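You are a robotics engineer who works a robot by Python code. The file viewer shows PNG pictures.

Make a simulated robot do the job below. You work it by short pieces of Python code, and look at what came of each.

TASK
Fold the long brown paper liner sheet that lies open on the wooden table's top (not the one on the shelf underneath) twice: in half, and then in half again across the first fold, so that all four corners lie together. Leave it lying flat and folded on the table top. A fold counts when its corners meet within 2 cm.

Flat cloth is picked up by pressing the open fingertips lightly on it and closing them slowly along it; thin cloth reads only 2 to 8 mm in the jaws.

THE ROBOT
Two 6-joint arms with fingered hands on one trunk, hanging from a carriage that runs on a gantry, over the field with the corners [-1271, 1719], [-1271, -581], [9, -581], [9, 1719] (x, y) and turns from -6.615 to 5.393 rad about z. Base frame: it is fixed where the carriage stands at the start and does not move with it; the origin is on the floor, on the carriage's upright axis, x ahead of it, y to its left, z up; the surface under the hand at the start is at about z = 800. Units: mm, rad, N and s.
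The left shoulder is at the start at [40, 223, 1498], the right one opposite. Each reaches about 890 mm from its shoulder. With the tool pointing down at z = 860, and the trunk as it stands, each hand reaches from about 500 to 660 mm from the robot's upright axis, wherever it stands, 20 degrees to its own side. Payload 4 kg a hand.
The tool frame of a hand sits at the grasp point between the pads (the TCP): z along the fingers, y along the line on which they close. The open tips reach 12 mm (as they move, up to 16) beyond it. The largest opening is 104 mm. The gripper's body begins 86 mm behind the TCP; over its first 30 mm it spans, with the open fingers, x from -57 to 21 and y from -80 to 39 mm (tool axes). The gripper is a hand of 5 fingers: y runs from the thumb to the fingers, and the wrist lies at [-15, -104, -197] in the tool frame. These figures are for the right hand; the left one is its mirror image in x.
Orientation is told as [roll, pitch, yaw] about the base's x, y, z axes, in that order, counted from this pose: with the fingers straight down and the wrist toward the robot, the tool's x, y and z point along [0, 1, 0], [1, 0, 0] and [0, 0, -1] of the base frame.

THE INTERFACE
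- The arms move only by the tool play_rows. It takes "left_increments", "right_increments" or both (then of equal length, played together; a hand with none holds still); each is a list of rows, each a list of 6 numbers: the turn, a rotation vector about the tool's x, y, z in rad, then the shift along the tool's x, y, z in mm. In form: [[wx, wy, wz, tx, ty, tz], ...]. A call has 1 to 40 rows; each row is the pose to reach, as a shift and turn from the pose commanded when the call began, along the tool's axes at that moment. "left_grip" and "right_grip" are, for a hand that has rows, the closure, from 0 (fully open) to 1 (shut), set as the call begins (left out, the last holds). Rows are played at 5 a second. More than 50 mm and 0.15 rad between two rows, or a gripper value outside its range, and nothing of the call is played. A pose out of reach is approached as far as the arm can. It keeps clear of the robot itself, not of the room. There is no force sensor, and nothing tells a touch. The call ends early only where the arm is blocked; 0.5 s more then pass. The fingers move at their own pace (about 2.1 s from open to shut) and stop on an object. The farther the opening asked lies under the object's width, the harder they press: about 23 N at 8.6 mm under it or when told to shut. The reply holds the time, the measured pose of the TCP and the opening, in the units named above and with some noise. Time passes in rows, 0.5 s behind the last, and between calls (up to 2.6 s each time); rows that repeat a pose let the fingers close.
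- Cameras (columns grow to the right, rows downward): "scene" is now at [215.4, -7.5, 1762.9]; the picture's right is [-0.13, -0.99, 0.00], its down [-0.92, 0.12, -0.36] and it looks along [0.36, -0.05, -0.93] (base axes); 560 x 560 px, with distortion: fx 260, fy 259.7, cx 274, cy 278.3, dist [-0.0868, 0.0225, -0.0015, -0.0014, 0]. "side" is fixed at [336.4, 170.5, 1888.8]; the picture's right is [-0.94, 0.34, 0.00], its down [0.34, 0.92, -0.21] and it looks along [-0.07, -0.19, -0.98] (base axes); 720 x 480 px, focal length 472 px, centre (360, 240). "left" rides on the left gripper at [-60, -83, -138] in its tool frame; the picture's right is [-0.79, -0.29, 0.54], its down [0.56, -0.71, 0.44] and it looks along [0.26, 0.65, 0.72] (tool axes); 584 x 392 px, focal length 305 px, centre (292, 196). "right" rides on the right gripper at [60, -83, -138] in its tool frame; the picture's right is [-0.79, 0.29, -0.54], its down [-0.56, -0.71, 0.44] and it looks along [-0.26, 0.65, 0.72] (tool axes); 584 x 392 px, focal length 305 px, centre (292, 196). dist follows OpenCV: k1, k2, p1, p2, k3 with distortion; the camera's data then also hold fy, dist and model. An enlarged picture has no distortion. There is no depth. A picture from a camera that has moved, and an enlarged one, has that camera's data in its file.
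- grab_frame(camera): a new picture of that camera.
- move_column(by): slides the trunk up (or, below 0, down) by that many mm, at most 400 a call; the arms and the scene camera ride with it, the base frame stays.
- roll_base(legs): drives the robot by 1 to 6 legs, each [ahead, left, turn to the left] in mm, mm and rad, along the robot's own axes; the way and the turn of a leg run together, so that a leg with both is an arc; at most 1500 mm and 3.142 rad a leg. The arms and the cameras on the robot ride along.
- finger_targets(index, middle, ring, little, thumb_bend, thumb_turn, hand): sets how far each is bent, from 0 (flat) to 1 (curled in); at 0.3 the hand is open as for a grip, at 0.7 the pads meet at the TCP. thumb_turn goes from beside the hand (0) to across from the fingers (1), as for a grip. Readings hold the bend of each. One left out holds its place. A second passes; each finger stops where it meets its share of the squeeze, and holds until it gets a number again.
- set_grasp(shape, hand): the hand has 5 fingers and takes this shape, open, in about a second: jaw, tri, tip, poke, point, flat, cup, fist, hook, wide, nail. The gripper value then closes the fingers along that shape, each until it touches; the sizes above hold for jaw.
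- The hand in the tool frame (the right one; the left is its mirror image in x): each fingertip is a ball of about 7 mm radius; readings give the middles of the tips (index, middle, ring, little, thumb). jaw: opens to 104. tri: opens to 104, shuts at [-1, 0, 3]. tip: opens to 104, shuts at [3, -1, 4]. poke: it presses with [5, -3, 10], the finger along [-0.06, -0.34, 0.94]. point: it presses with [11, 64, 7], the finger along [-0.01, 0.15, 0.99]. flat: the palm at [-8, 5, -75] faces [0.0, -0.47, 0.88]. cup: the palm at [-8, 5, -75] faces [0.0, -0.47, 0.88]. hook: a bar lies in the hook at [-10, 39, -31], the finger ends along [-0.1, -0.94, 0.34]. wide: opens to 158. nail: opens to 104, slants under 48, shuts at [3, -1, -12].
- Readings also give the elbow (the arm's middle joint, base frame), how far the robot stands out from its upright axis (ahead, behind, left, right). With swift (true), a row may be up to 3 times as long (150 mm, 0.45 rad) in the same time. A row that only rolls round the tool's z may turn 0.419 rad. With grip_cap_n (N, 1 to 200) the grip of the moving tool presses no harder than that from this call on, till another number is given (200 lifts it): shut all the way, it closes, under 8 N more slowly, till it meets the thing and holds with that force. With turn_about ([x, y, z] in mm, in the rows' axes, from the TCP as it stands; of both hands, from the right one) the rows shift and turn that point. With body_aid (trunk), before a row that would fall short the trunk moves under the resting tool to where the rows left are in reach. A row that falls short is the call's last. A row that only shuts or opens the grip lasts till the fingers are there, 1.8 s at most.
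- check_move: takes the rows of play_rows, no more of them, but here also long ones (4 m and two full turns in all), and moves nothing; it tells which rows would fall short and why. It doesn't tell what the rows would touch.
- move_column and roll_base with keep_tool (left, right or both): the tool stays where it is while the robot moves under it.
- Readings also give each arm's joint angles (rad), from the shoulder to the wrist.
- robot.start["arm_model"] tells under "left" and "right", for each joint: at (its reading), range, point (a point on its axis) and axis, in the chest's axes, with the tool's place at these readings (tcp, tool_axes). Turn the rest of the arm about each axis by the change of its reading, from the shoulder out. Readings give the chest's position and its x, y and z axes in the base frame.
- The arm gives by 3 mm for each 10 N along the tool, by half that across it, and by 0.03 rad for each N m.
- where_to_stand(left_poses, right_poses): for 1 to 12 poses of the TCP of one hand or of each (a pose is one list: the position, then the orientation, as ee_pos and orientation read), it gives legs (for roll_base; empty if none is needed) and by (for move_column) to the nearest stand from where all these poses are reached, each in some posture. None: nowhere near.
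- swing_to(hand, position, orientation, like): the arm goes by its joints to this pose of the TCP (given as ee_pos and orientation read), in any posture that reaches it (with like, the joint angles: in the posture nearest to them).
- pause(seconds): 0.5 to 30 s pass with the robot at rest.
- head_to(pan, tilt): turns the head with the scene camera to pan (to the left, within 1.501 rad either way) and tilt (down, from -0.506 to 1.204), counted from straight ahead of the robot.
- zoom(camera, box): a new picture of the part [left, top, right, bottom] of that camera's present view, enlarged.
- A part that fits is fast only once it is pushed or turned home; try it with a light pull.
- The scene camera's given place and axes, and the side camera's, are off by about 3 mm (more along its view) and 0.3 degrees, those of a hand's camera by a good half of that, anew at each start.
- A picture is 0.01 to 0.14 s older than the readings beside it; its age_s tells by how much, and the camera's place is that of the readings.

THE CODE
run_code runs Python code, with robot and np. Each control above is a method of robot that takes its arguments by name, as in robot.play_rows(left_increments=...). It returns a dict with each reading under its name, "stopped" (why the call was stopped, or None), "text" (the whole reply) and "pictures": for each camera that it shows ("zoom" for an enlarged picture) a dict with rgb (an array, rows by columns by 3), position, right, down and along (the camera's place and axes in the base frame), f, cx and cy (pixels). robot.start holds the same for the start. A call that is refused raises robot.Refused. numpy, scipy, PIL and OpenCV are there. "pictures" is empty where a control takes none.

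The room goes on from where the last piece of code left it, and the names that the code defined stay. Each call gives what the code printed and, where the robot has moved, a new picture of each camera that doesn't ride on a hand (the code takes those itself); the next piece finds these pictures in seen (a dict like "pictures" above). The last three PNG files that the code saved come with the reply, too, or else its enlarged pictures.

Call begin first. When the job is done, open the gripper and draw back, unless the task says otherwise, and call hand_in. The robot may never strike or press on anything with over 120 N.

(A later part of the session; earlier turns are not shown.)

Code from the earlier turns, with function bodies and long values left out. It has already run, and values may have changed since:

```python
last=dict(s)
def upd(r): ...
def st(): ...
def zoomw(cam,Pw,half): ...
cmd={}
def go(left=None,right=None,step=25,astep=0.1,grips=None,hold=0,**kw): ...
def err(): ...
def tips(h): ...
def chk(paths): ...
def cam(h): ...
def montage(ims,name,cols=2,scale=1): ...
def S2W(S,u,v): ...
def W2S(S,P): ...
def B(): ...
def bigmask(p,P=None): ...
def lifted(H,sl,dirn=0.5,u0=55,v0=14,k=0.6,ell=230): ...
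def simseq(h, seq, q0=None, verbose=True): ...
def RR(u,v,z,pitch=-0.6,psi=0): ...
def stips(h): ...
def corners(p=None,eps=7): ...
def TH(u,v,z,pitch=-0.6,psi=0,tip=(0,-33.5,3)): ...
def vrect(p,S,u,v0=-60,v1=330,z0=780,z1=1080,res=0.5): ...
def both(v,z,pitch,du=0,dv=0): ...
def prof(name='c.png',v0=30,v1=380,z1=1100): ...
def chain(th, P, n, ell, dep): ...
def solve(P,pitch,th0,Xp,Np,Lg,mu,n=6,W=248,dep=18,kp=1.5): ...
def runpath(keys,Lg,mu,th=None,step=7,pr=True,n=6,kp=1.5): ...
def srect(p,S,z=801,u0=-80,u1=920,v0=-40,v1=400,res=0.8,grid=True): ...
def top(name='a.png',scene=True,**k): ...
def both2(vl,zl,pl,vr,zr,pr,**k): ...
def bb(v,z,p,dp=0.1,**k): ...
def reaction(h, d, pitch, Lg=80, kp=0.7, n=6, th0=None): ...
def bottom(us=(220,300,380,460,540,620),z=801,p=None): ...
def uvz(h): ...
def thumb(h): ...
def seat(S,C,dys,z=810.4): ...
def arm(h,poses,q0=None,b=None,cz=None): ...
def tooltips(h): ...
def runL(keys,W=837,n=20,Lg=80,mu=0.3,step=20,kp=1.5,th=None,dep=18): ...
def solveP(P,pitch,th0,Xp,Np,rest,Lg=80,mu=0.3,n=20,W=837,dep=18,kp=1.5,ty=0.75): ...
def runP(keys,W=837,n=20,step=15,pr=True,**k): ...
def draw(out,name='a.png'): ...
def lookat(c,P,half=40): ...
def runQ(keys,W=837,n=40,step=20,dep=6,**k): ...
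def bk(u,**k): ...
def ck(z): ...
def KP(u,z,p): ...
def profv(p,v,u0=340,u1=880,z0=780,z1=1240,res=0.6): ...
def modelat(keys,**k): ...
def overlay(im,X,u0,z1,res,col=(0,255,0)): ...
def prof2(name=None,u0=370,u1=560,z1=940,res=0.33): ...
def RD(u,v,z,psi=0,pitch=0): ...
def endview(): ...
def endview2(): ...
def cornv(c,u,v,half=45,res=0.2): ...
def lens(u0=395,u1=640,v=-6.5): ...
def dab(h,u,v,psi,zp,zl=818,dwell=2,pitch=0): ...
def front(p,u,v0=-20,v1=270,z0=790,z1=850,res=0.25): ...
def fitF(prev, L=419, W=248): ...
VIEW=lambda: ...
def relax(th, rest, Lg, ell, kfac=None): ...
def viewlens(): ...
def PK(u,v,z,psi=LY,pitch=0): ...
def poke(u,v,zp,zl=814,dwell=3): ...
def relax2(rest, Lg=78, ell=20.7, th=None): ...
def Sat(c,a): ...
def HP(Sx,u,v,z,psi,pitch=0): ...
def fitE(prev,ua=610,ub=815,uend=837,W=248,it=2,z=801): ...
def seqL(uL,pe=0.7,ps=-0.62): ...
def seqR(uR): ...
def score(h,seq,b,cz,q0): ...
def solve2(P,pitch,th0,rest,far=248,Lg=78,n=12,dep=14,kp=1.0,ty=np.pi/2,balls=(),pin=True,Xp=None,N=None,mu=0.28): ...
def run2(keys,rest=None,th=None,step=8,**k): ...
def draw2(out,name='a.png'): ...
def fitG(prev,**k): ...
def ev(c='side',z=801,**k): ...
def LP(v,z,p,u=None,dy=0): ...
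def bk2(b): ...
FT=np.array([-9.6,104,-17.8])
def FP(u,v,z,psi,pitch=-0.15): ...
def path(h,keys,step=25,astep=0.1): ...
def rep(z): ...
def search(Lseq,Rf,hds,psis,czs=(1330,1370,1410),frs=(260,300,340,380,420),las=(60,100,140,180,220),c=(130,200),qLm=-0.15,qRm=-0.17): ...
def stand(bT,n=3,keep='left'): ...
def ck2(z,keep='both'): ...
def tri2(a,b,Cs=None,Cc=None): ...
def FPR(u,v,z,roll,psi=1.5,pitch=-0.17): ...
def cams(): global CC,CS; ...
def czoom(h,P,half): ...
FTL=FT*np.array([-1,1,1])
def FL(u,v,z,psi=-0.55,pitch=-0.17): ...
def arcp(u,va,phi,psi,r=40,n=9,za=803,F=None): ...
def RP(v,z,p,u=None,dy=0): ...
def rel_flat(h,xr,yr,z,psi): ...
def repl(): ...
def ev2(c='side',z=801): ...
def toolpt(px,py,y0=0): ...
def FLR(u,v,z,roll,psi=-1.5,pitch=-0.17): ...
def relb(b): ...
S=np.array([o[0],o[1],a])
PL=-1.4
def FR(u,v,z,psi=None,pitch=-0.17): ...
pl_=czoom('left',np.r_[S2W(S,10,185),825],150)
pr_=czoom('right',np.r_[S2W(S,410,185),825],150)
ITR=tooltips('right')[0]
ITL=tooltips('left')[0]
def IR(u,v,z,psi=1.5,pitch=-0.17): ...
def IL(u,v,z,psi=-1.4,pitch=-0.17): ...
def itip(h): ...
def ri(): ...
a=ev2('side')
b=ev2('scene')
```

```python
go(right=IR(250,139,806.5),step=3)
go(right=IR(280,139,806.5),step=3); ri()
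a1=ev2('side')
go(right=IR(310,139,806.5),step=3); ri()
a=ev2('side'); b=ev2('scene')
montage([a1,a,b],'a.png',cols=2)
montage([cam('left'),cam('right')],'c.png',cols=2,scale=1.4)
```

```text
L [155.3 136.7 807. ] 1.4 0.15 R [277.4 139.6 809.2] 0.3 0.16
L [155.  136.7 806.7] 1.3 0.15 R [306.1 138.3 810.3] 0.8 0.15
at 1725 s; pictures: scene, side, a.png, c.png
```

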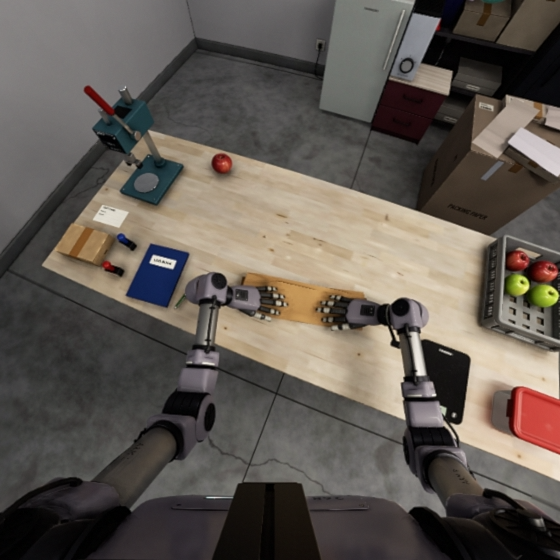

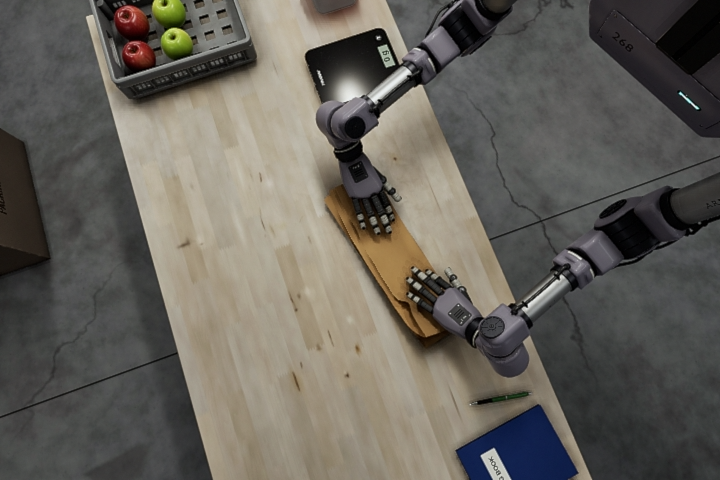

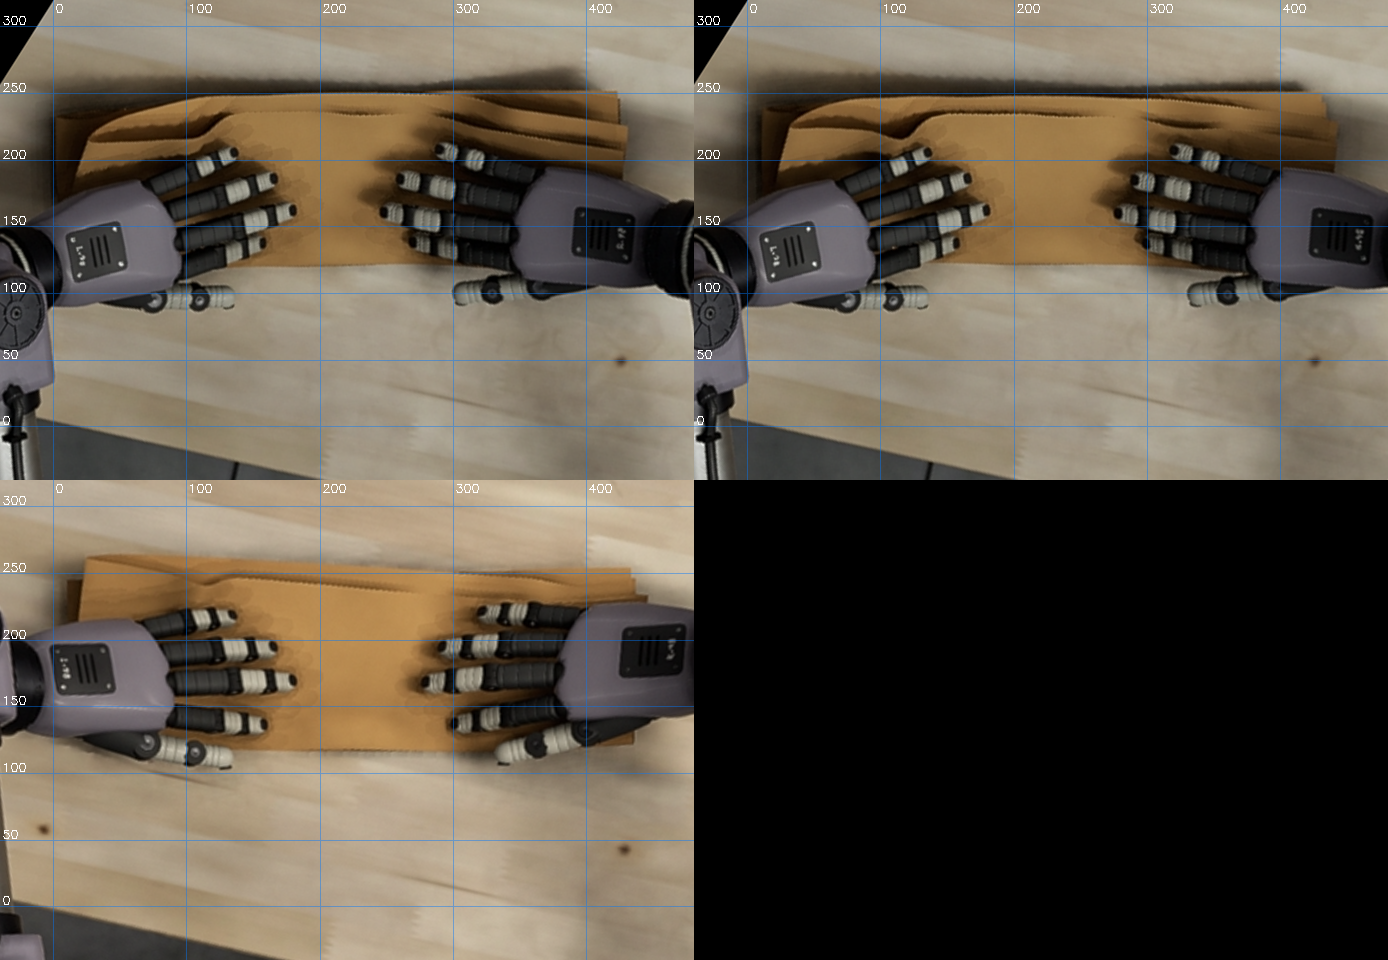

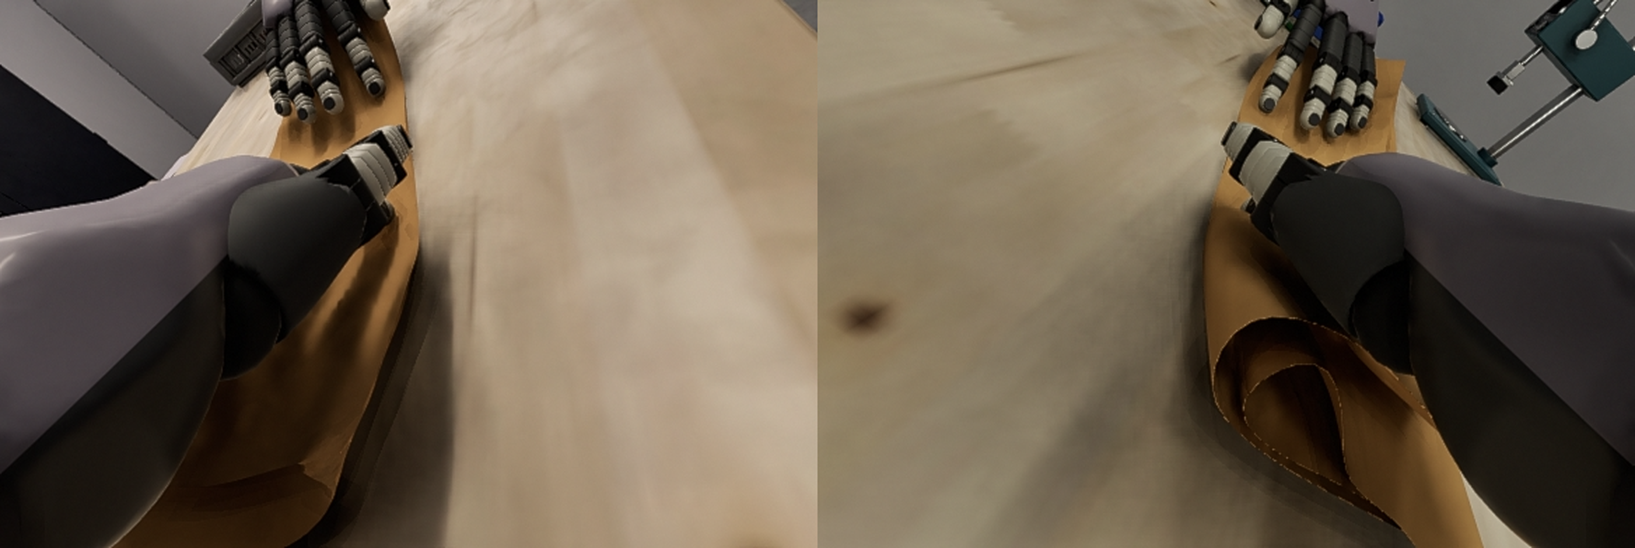

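```python
p=cam('right'); print(np.round(W2S(S,p['position'])),p['position'][2])
f1=front(p,428,90,280,790,900,0.25)
montage([f1],'a.png',cols=1)
print(stips('right'))
ps=zoomw('side',np.r_[S2W(S,380,200),820],45); pc=zoomw('scene',np.r_[S2W(S,380,200),820],40)
montage([srect(ps,S,z=801,u0=280,u1=480,v0=90,v1=290,res=0.3),srect(pc,S,z=801,u0=280,u1=480,v0=90,v1=290,res=0.3)],'b.png')
```

```text
[485.  78.] 912.9
[[306.0, 138.0, 810.0], [283.0, 163.0, 828.0], [295.0, 188.0, 831.0], [320.0, 209.0, 839.0], [332.0, 108.0, 847.0]]
at 1725 s; pictures: a.png, b.png
```

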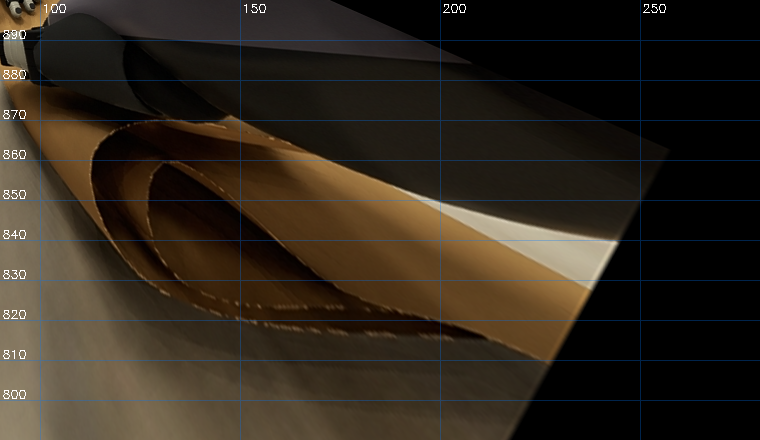

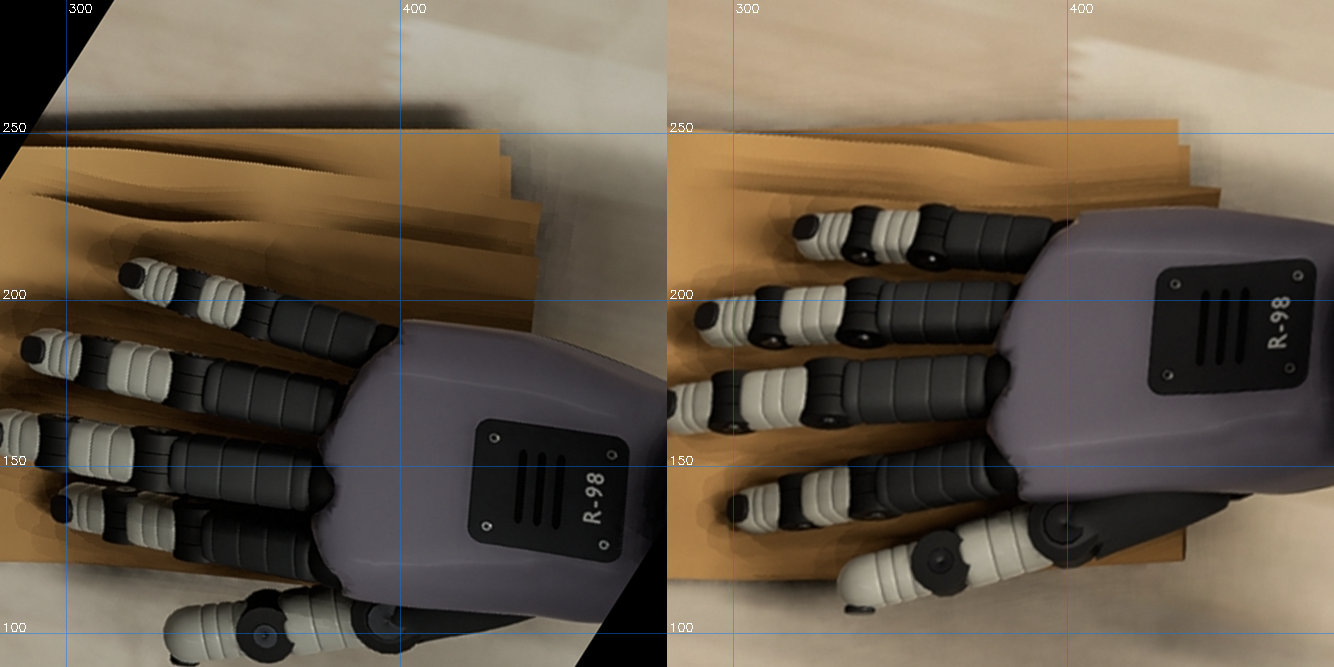

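```python
go(left=IL(150,138,830),step=6)
upd(robot.finger_targets(index=0.0,hand='left'))
go(left=FL(175,163,815,PL),step=6)
go(left=FL(175,163,798,PL),step=4); repl()
go(right=IR(335,139,806),step=3); ri()
a1=ev2('side'); p1=cam('right')
go(right=IR(360,139,806),step=3); ri()
a=ev2('side'); p2=cam('right')
montage([a1,a],'a.png',cols=2)
montage([p1,p2],'c.png',cols=2,scale=1.4)
```

```text
2.7 [[168.0, 139.0, 808.0], [175.0, 165.0, 807.0], [161.0, 188.0, 809.0], [133.0, 208.0, 815.0], [131.0, 106.0, 821.0]] [0.0, 0.0, 0.0, 0.01, 0.7, 0.0] [0.003, -0.187, -1.183]
L [170.3 137.1 808.4] 2.4 0.0 R [329.5 138.7 812.1] 1.0 0.14
L [170.9 136.6 808.9] 2.5 0.0 R [353.4 138.4 815. ] 2.2 0.13
at 1737 s; pictures: scene, side, a.png, c.png
```

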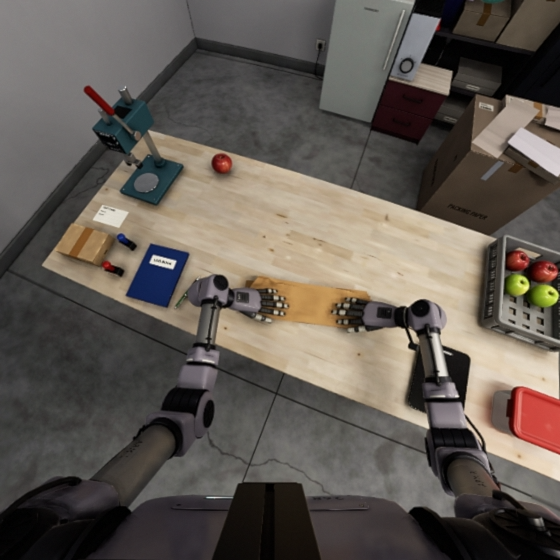

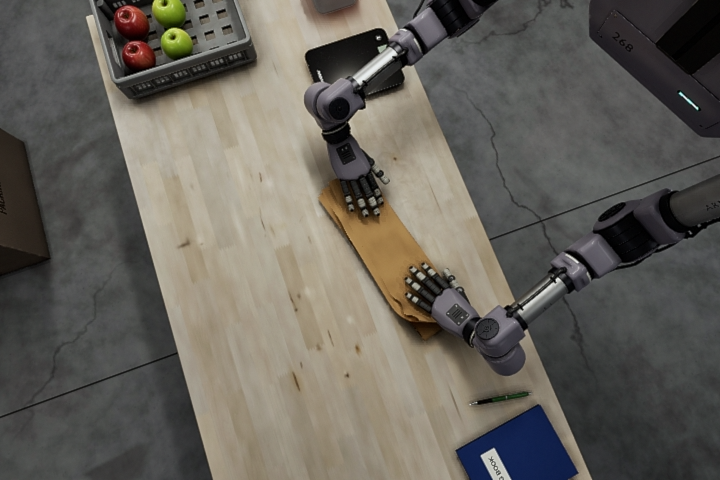

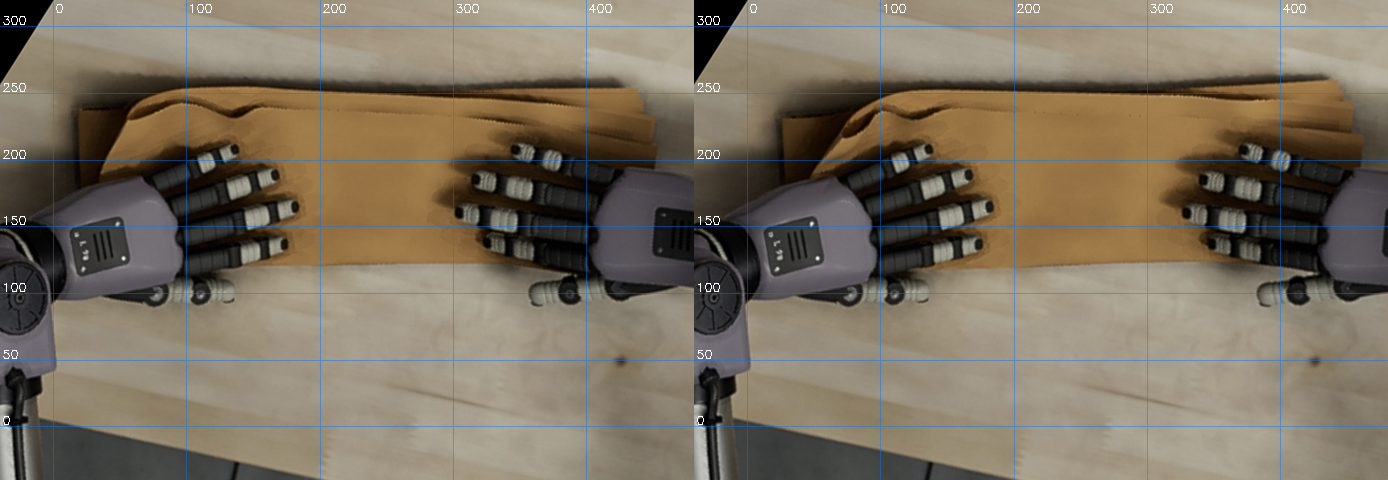

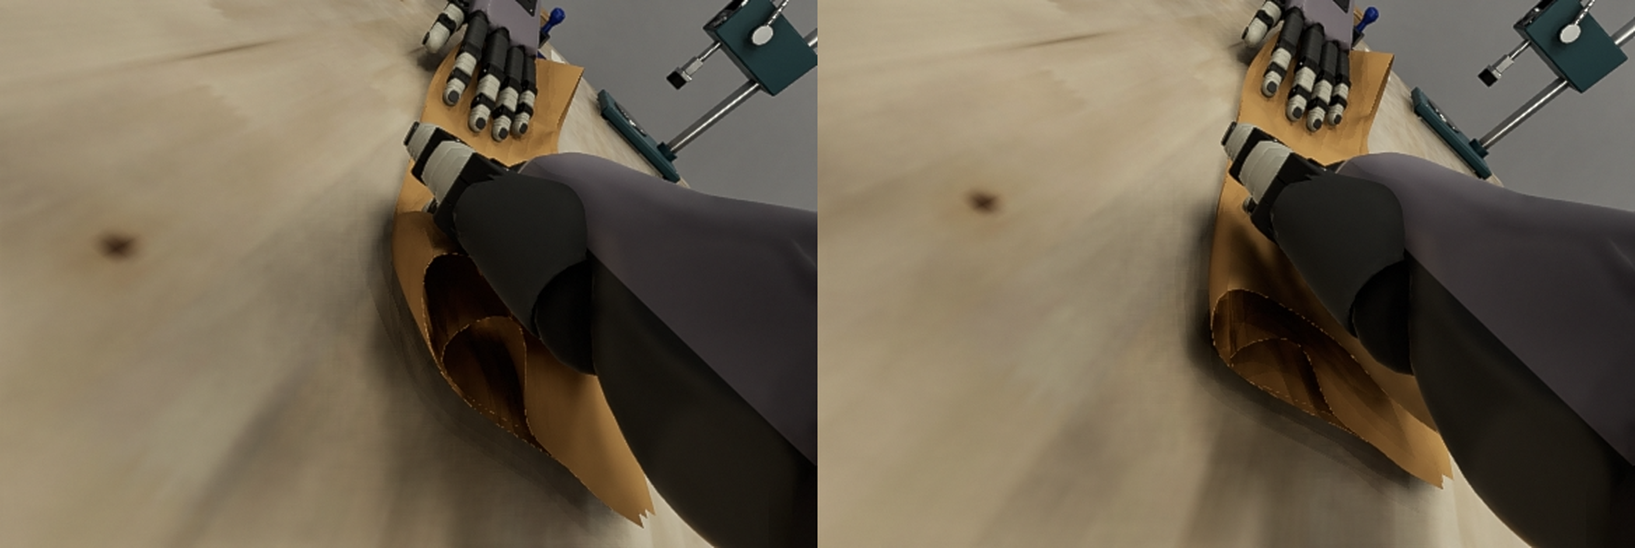

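```python
go(right=IR(356,139,830),step=5)
go(right=IR(356,139,900),step=15)
upd(robot.finger_targets(index=0.0,hand='right'))
go(left=FL(175,163,830,PL),step=6)
go(left=FL(175,163,905,PL),step=15)
go(left=FL(20,245,910,-1.1,-0.3),right=FP(440,170,915,1.5,-0.17),step=25)
def ends(uL=0,uR=415):
    global pl_,pr_
    pl_=czoom('left',np.r_[S2W(S,uL+10,185),825],150); pr_=czoom('right',np.r_[S2W(S,uR-5,185),825],150)
    fl_=front(pl_,uL,90,280,790,900,0.27); fr_=front(pr_,uR,90,280,790,900,0.27)
    montage([pl_,pr_,fl_,fr_],'b.png',cols=2)
def tops(name='a.png'):
    montage([ev2('side'),ev2('scene')],name,cols=2)
tops(); ends(28,445)
```

```text
at 1746 s; pictures: scene, side, a.png, b.png
```

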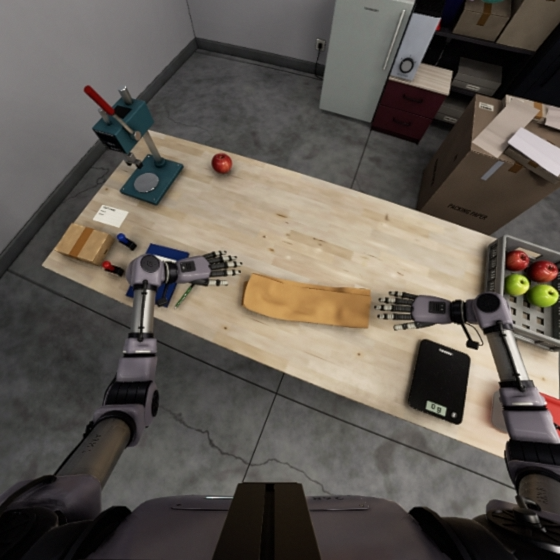

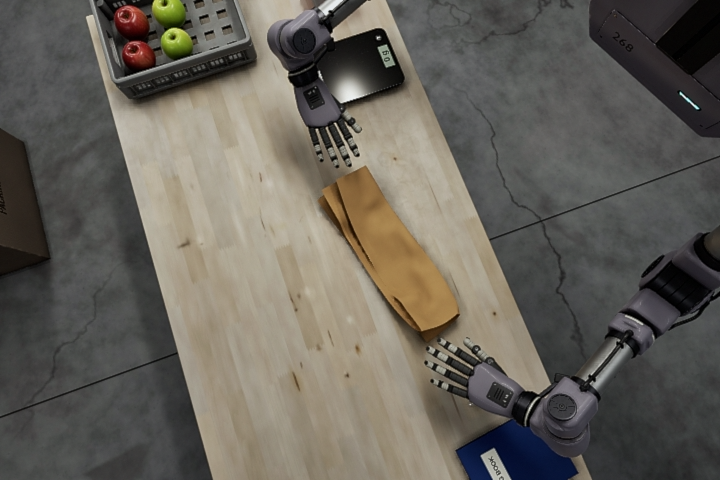

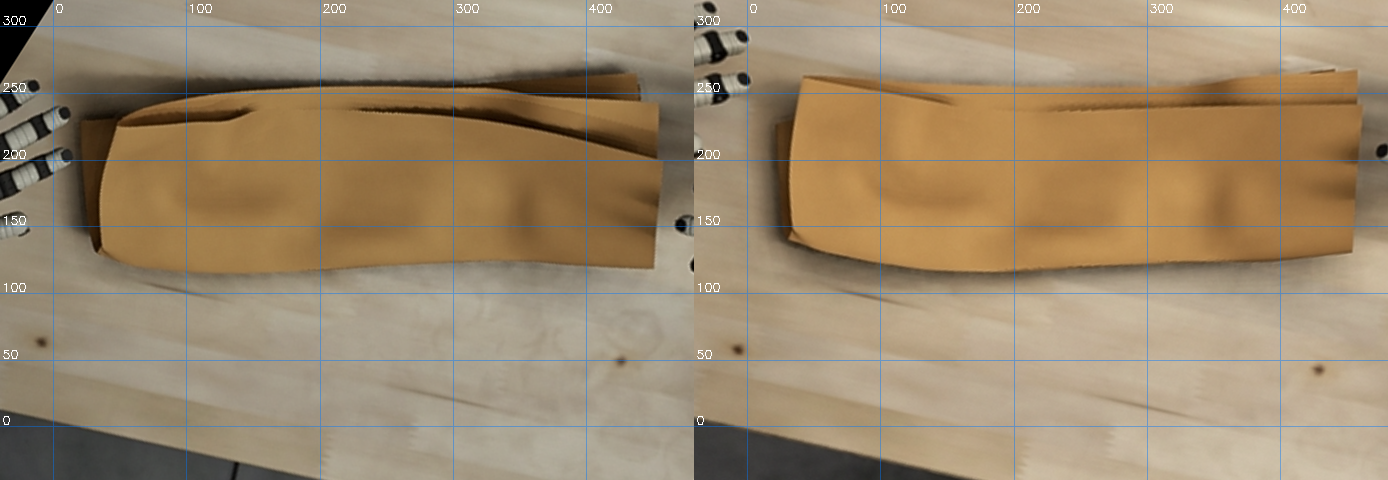

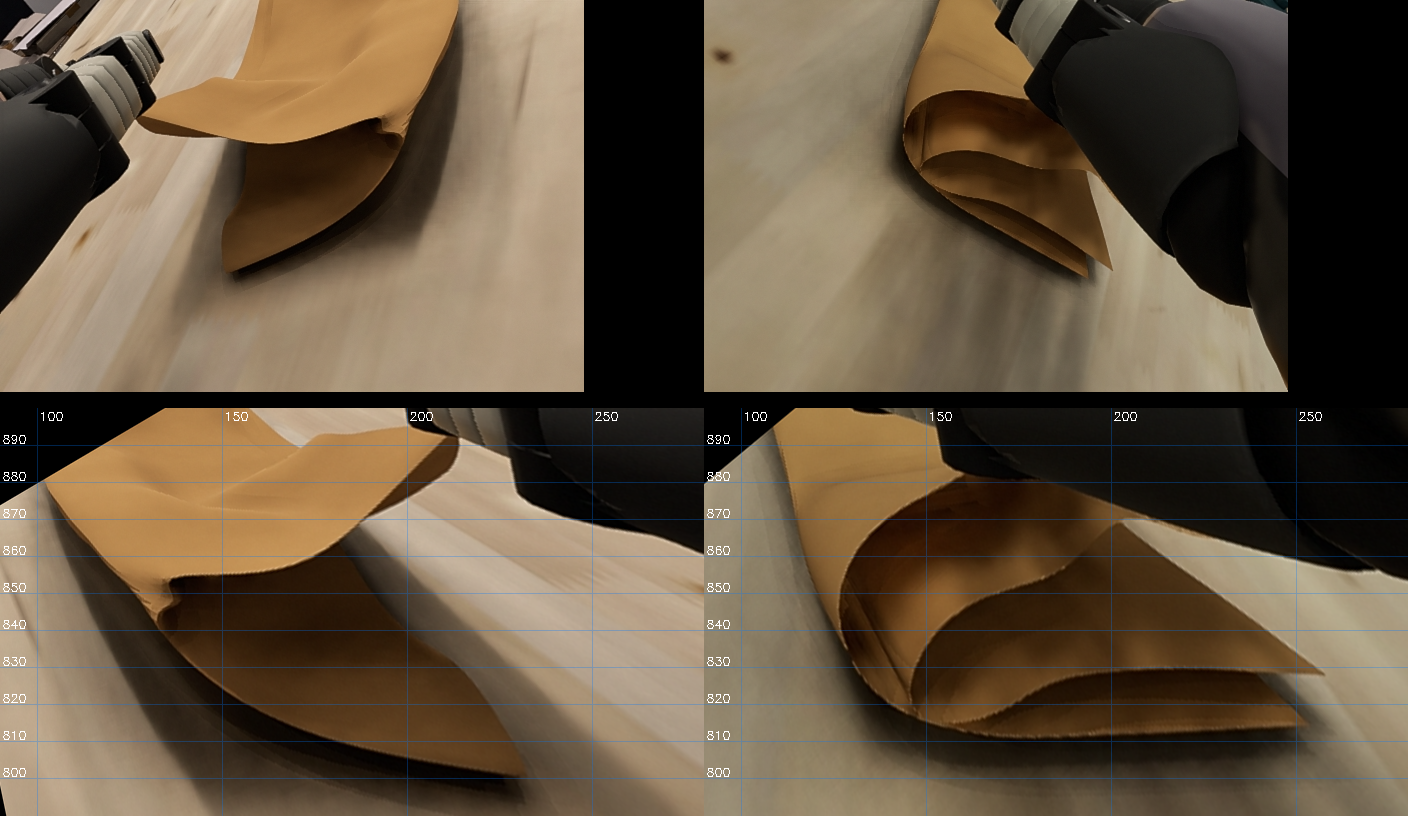

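```python
import time
for h in ('left','right'):
    m=robot.start['arm_model'][h]
    print(h,[ (np.round(j['range'],2).tolist()) for j in (m['joints'] if isinstance(m,dict) and 'joints' in m else [])] or m)
def reS(u,v,da,um,vm):
    global S
    c=S2W(S,u,v); a=S[2]+da; o=c-S2W(np.array([0,0,a]),um,vm); S=np.array([o[0],o[1],a]); print(S)
reS(22,230,0.053,0,248)
tops()
print(W2S(S,np.array(B())[:2]),B())
```

```text
left {'at': [0.56008, -0.27559, 0.0, 0.52744, -0.58399, -0.51173, 0.49812], 'range': [[-1.15192, 2.96706], [-0.40143, 2.56563], [0.0, 0.0], [0.03491, 2.51327], [-2.86234, 2.86234], [-2.00713, 2.00713], [-3.00197, 3.00197]], 'point': [[40.0, 152.4, 0.0], [40.0, 223.0, 0.0], [92.8, 194.9, -84.1], [241.6, 129.3, -264.4], [313.0, 101.9, -334.0], [519.3, 107.5, -407.8], [552.4, 107.4, -451.7]], 'axis': [[0.0, -1.0, 0.0], [0.8472, 0.0, 0.5313], [0.0, 0.0, 0.0], [-0.1446, -0.9622, 0.2306], [-0.8682, 0.2352, 0.437], [-0.3824, -0.8783, -0.287], [-0.602, 0.0012, 0.7985]], 'slides': [False, False, False, False, False, False, False], 'tcp': [623.8, 92.2, -605.0], 'tool_axes': [[0.001, 1.0, -0.0008], [1.0, -0.001, 0.0003], [0.0003, -0.0008, -1.0]]}
right {'at': [0.15952, 0.13491, 0.0, 1.61897, 0.1316, -1.1322, 0.00716], 'range': [[-1.15192, 2.96706], [-0.40143, 2.56563], [0.0, 0.0], [0.03491, 2.51327], [-2.86234, 2.86234], [-2.00713, 2.00713], [-3.00197, 3.00197]], 'point': [[40.0, -152.3, 0.0], [40.0, -223.0, 0.0], [56.3, -236.9, -101.0], [124.1, -269.3, -331.8], [227.0, -272.7, -340.9], [432.9, -333.9, -297.4], [466.0, -333.9, -341.3]], 'axis': [[0.0, -1.0, 0.0], [-0.9873, 0.0, -0.1589], [0.0, 0.0, 0.0], [-0.0214, -0.9909, 0.1327], [0.9786, 0.0065, 0.2057], [0.0057, -1.0, 0.0044], [0.6018, -0.0001, -0.7986]], 'slides': [False, False, False, False, False, False, False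], 'tcp': [537.3, -318.9, -494.6], 'tool_axes': [[0.0, 1.0, -0.0001], [1.0, 0.0, 0.0], [0.0, -0.0001, -1.0]]}
[-41.108 159.922   0.269]
(np.float64(156.63654697005944), np.float64(-272.92233944627543)) [-262.5, -63.7, 0.379]
at 1746 s; pictures: a.png
```

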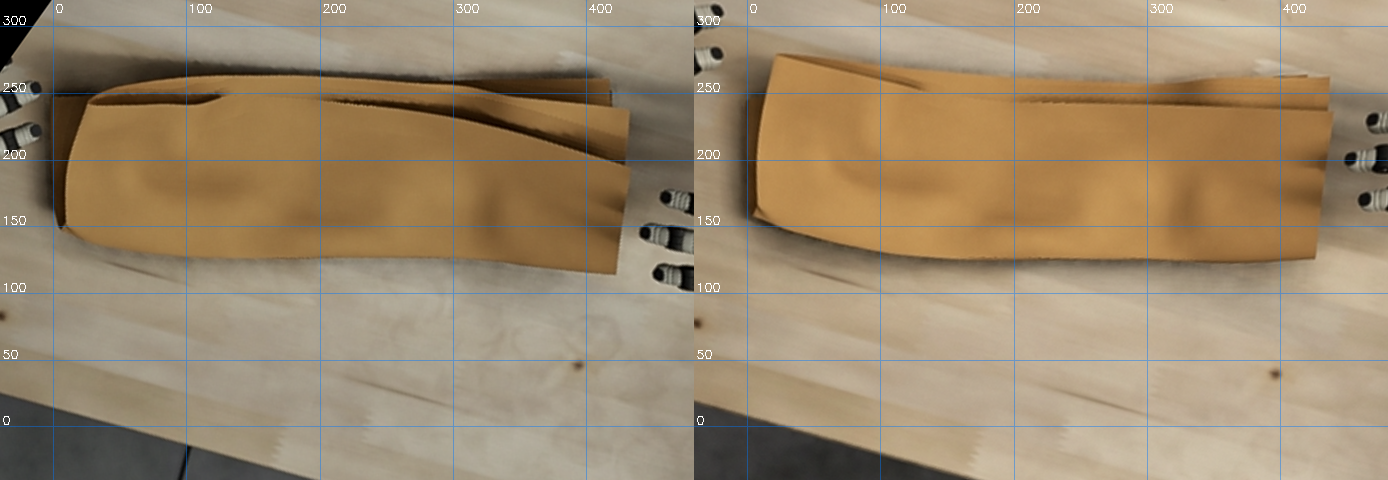

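```python
go(left=FL(60,200,945,PL),right=FR(440,190,945))
bx=S2W(S,366,-282); print(bx)
stand((bx[0],bx[1],S[2]+0.163),n=2,keep='right')
st()
print(chk({'left':path('left',[FL(335,205,930,PL),FL(335,205,800,PL),FL(335,225,800,PL)])}))
print(chk({'right':path('right',[FR(440,200,828),FR(392,200,826),FR(392,200,800),FR(392,180,800)])}))
```

```text
[-215.531 -267.929]
[-239.8, -164.4, 0.404] [ 55.2 161.4 908.1] [538.7 172.5 908.4] None
[-211.4, -269.3, 0.436] [147.5 153.7 909.9] [536.1 173.1 908.2] None
left [146.3, 58.6, 909.9] [0.002, -0.17, -1.068] w 37.4 q [0.243, 0.056, 0.0, 1.681, 0.888, -1.758, -1.262]
right [268.5, -310.8, 908.2] [0.001, -0.168, 1.778] w 37.1 q [0.035, 0.394, 0.0, 1.857, 1.171, -1.541, -1.121]
base [-211.4, -269.3, 0.436] chest [-210.9, -269.4, 1379.3] t 1756.1
[]
[]
at 1756 s; pictures: scene, side
```

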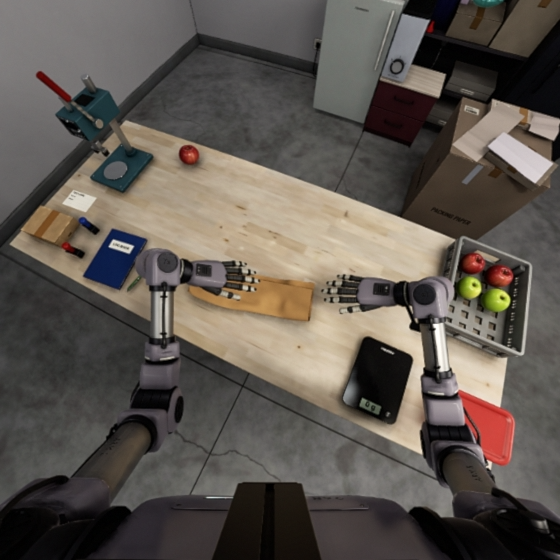

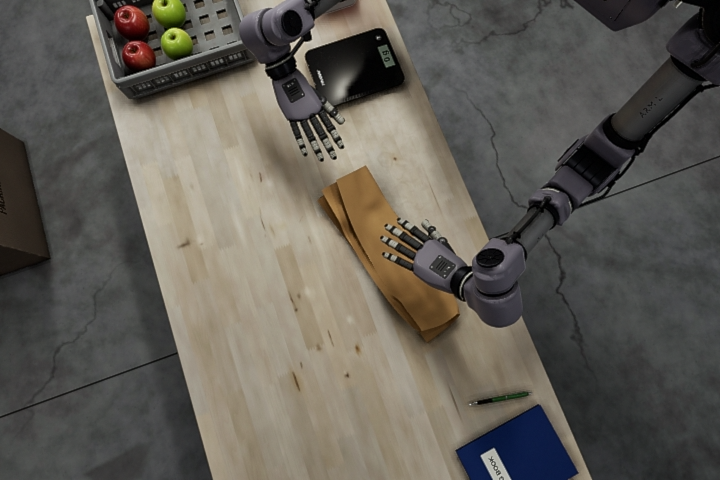

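```python
go(right=FR(445,195,860),step=15)
go(right=FR(440,195,828),step=8)
p=czoom('right',np.r_[S2W(S,415,185),825],150)
print(np.round(W2S(S,p['position'])),p['position'][2])
montage([p,front(p,415,90,280,790,900,0.3)],'b.png',cols=2)
tops()
```

```text
[641. 111.] 915.8
at 1759 s; pictures: scene, side, b.png, a.png
```

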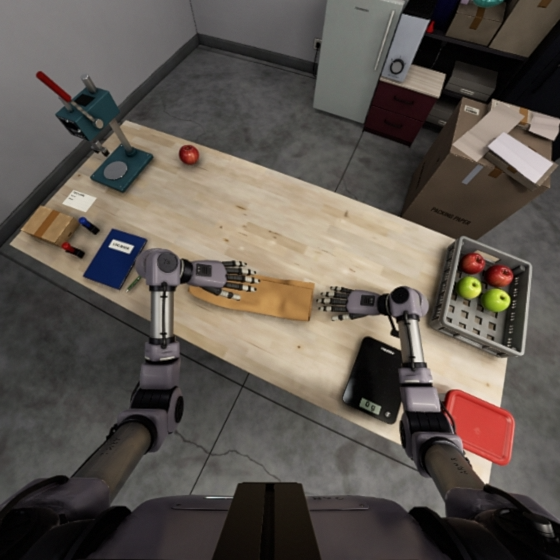

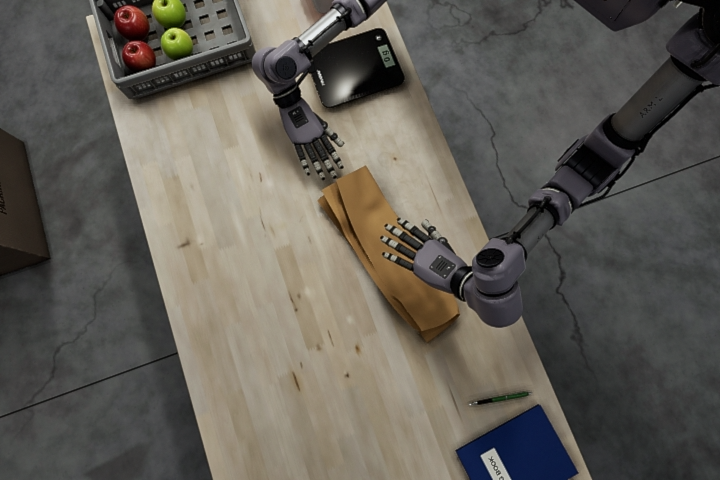

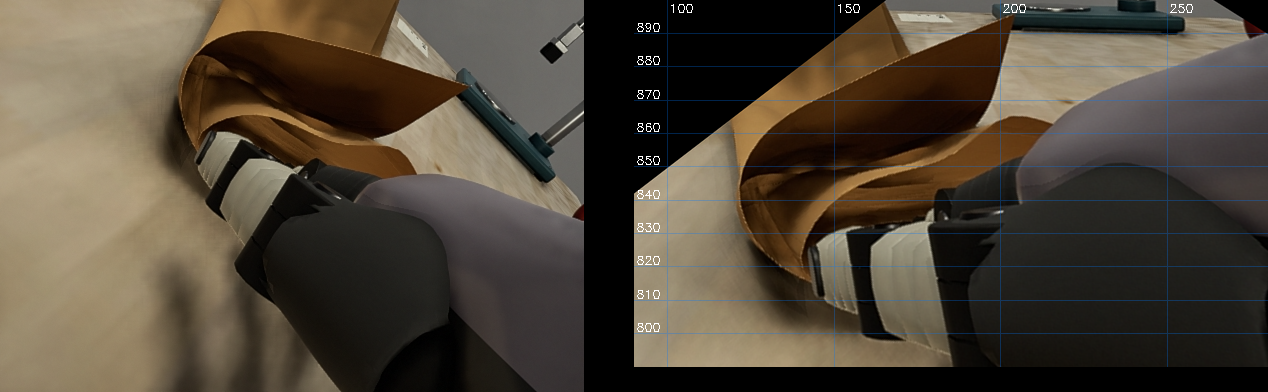

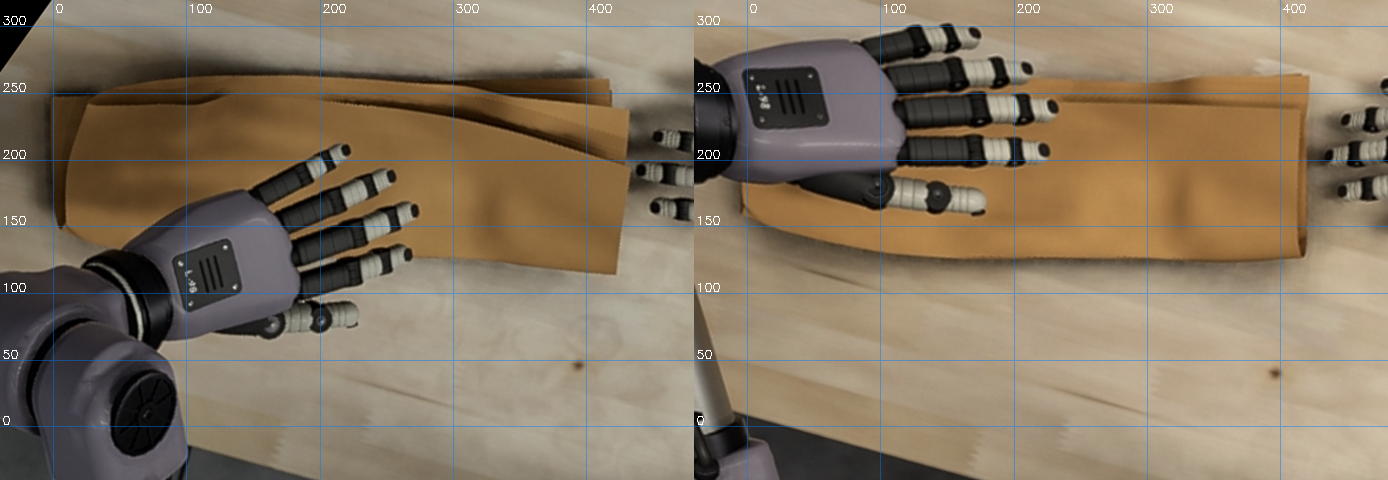

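```python
go(right=FR(436,200,831),step=5)
go(right=FR(402,200,830),step=4)
go(right=FR(388,200,820),step=4)
p1=cam('right')
go(right=FR(388,200,799),step=4); rep(799)
p=czoom('right',np.r_[S2W(S,415,185),825],190)
montage([p1,p],'b.png',cols=2)
tops()
```

```text
799 2.9 [809. 809. 808. 815. 823.] [0.0, 0.0, 0.0, 0.0, 0.7, 0.0] [0.003, -0.181, 1.77]
at 1765 s; pictures: scene, side, b.png, a.png
```

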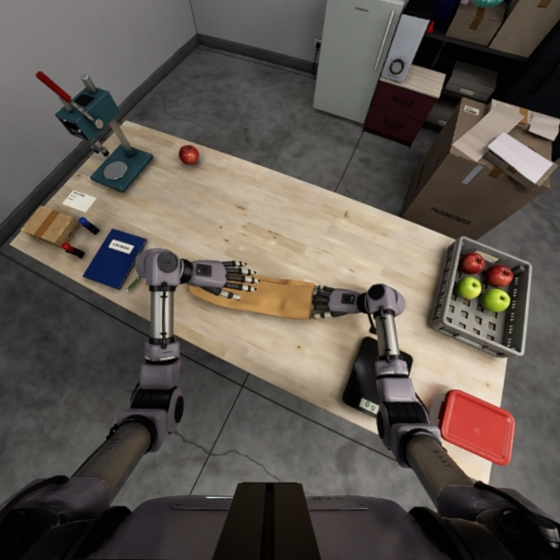

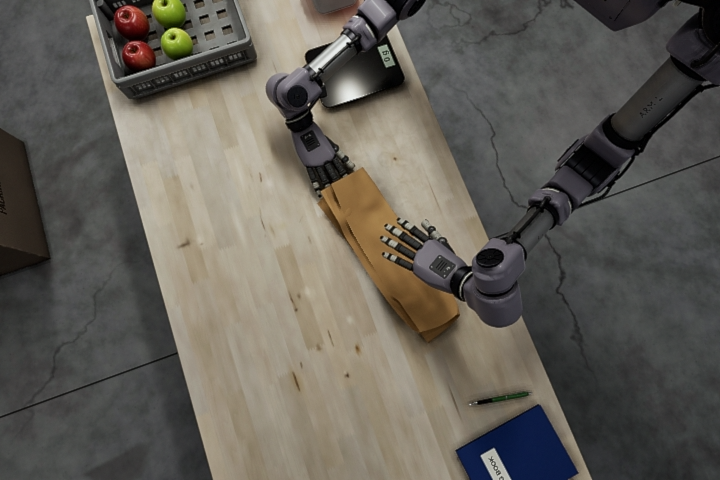

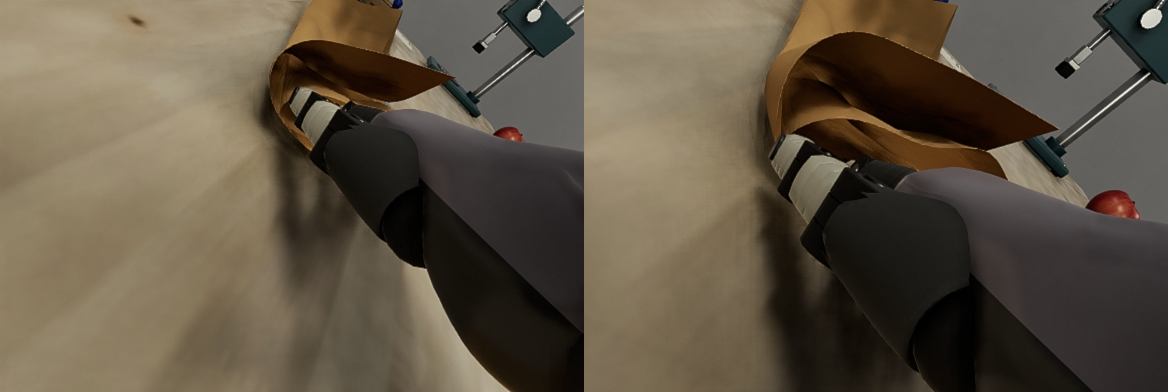

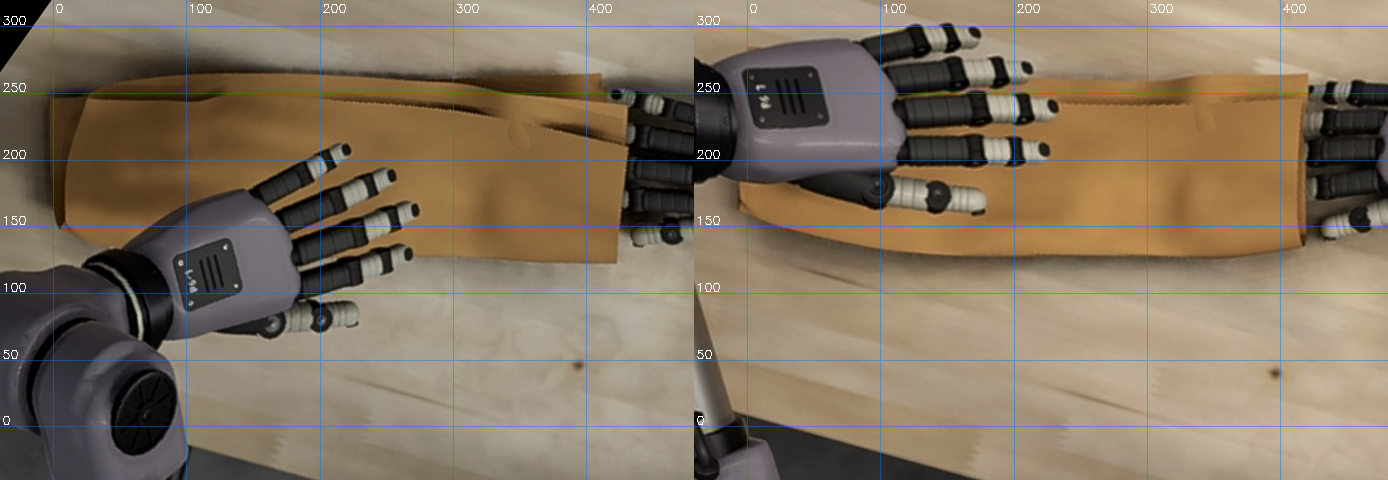

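```python
go(left=FL(315,200,900,PL),step=20)
go(left=FL(315,200,830,PL),step=12)
go(left=FL(315,200,805,PL),step=4); repl()
a0=ev2('side')
go(left=FL(315,210,805,PL),step=2,hold=2); repl()
a1=ev2('side')
go(left=FL(315,220,805,PL),step=2,hold=2); repl()
montage([a0,a1,ev2('side'),ev2('scene')],'a.png',cols=2)
```

```text
-0.3 [[310.0, 175.0, 810.0], [318.0, 201.0, 809.0], [303.0, 225.0, 810.0], [275.0, 244.0, 818.0], [274.0, 143.0, 825.0]] [0.0, 0.0, 0.0, 0.01, 0.7, 0.0] [-0.002, -0.177, -1.125]
0.7 [[311.0, 184.0, 811.0], [318.0, 210.0, 810.0], [303.0, 233.0, 811.0], [275.0, 252.0, 819.0], [274.0, 152.0, 826.0]] [0.0, 0.0, 0.0, 0.01, 0.7, 0.0] [-0.002, -0.175, -1.125]
0.1 [[311.0, 194.0, 811.0], [319.0, 221.0, 809.0], [304.0, 244.0, 810.0], [276.0, 263.0, 818.0], [275.0, 163.0, 825.0]] [0.0, 0.0, 0.0, 0.01, 0.7, 0.0] [-0.002, -0.175, -1.125]
at 1775 s; pictures: scene, side, a.png
```

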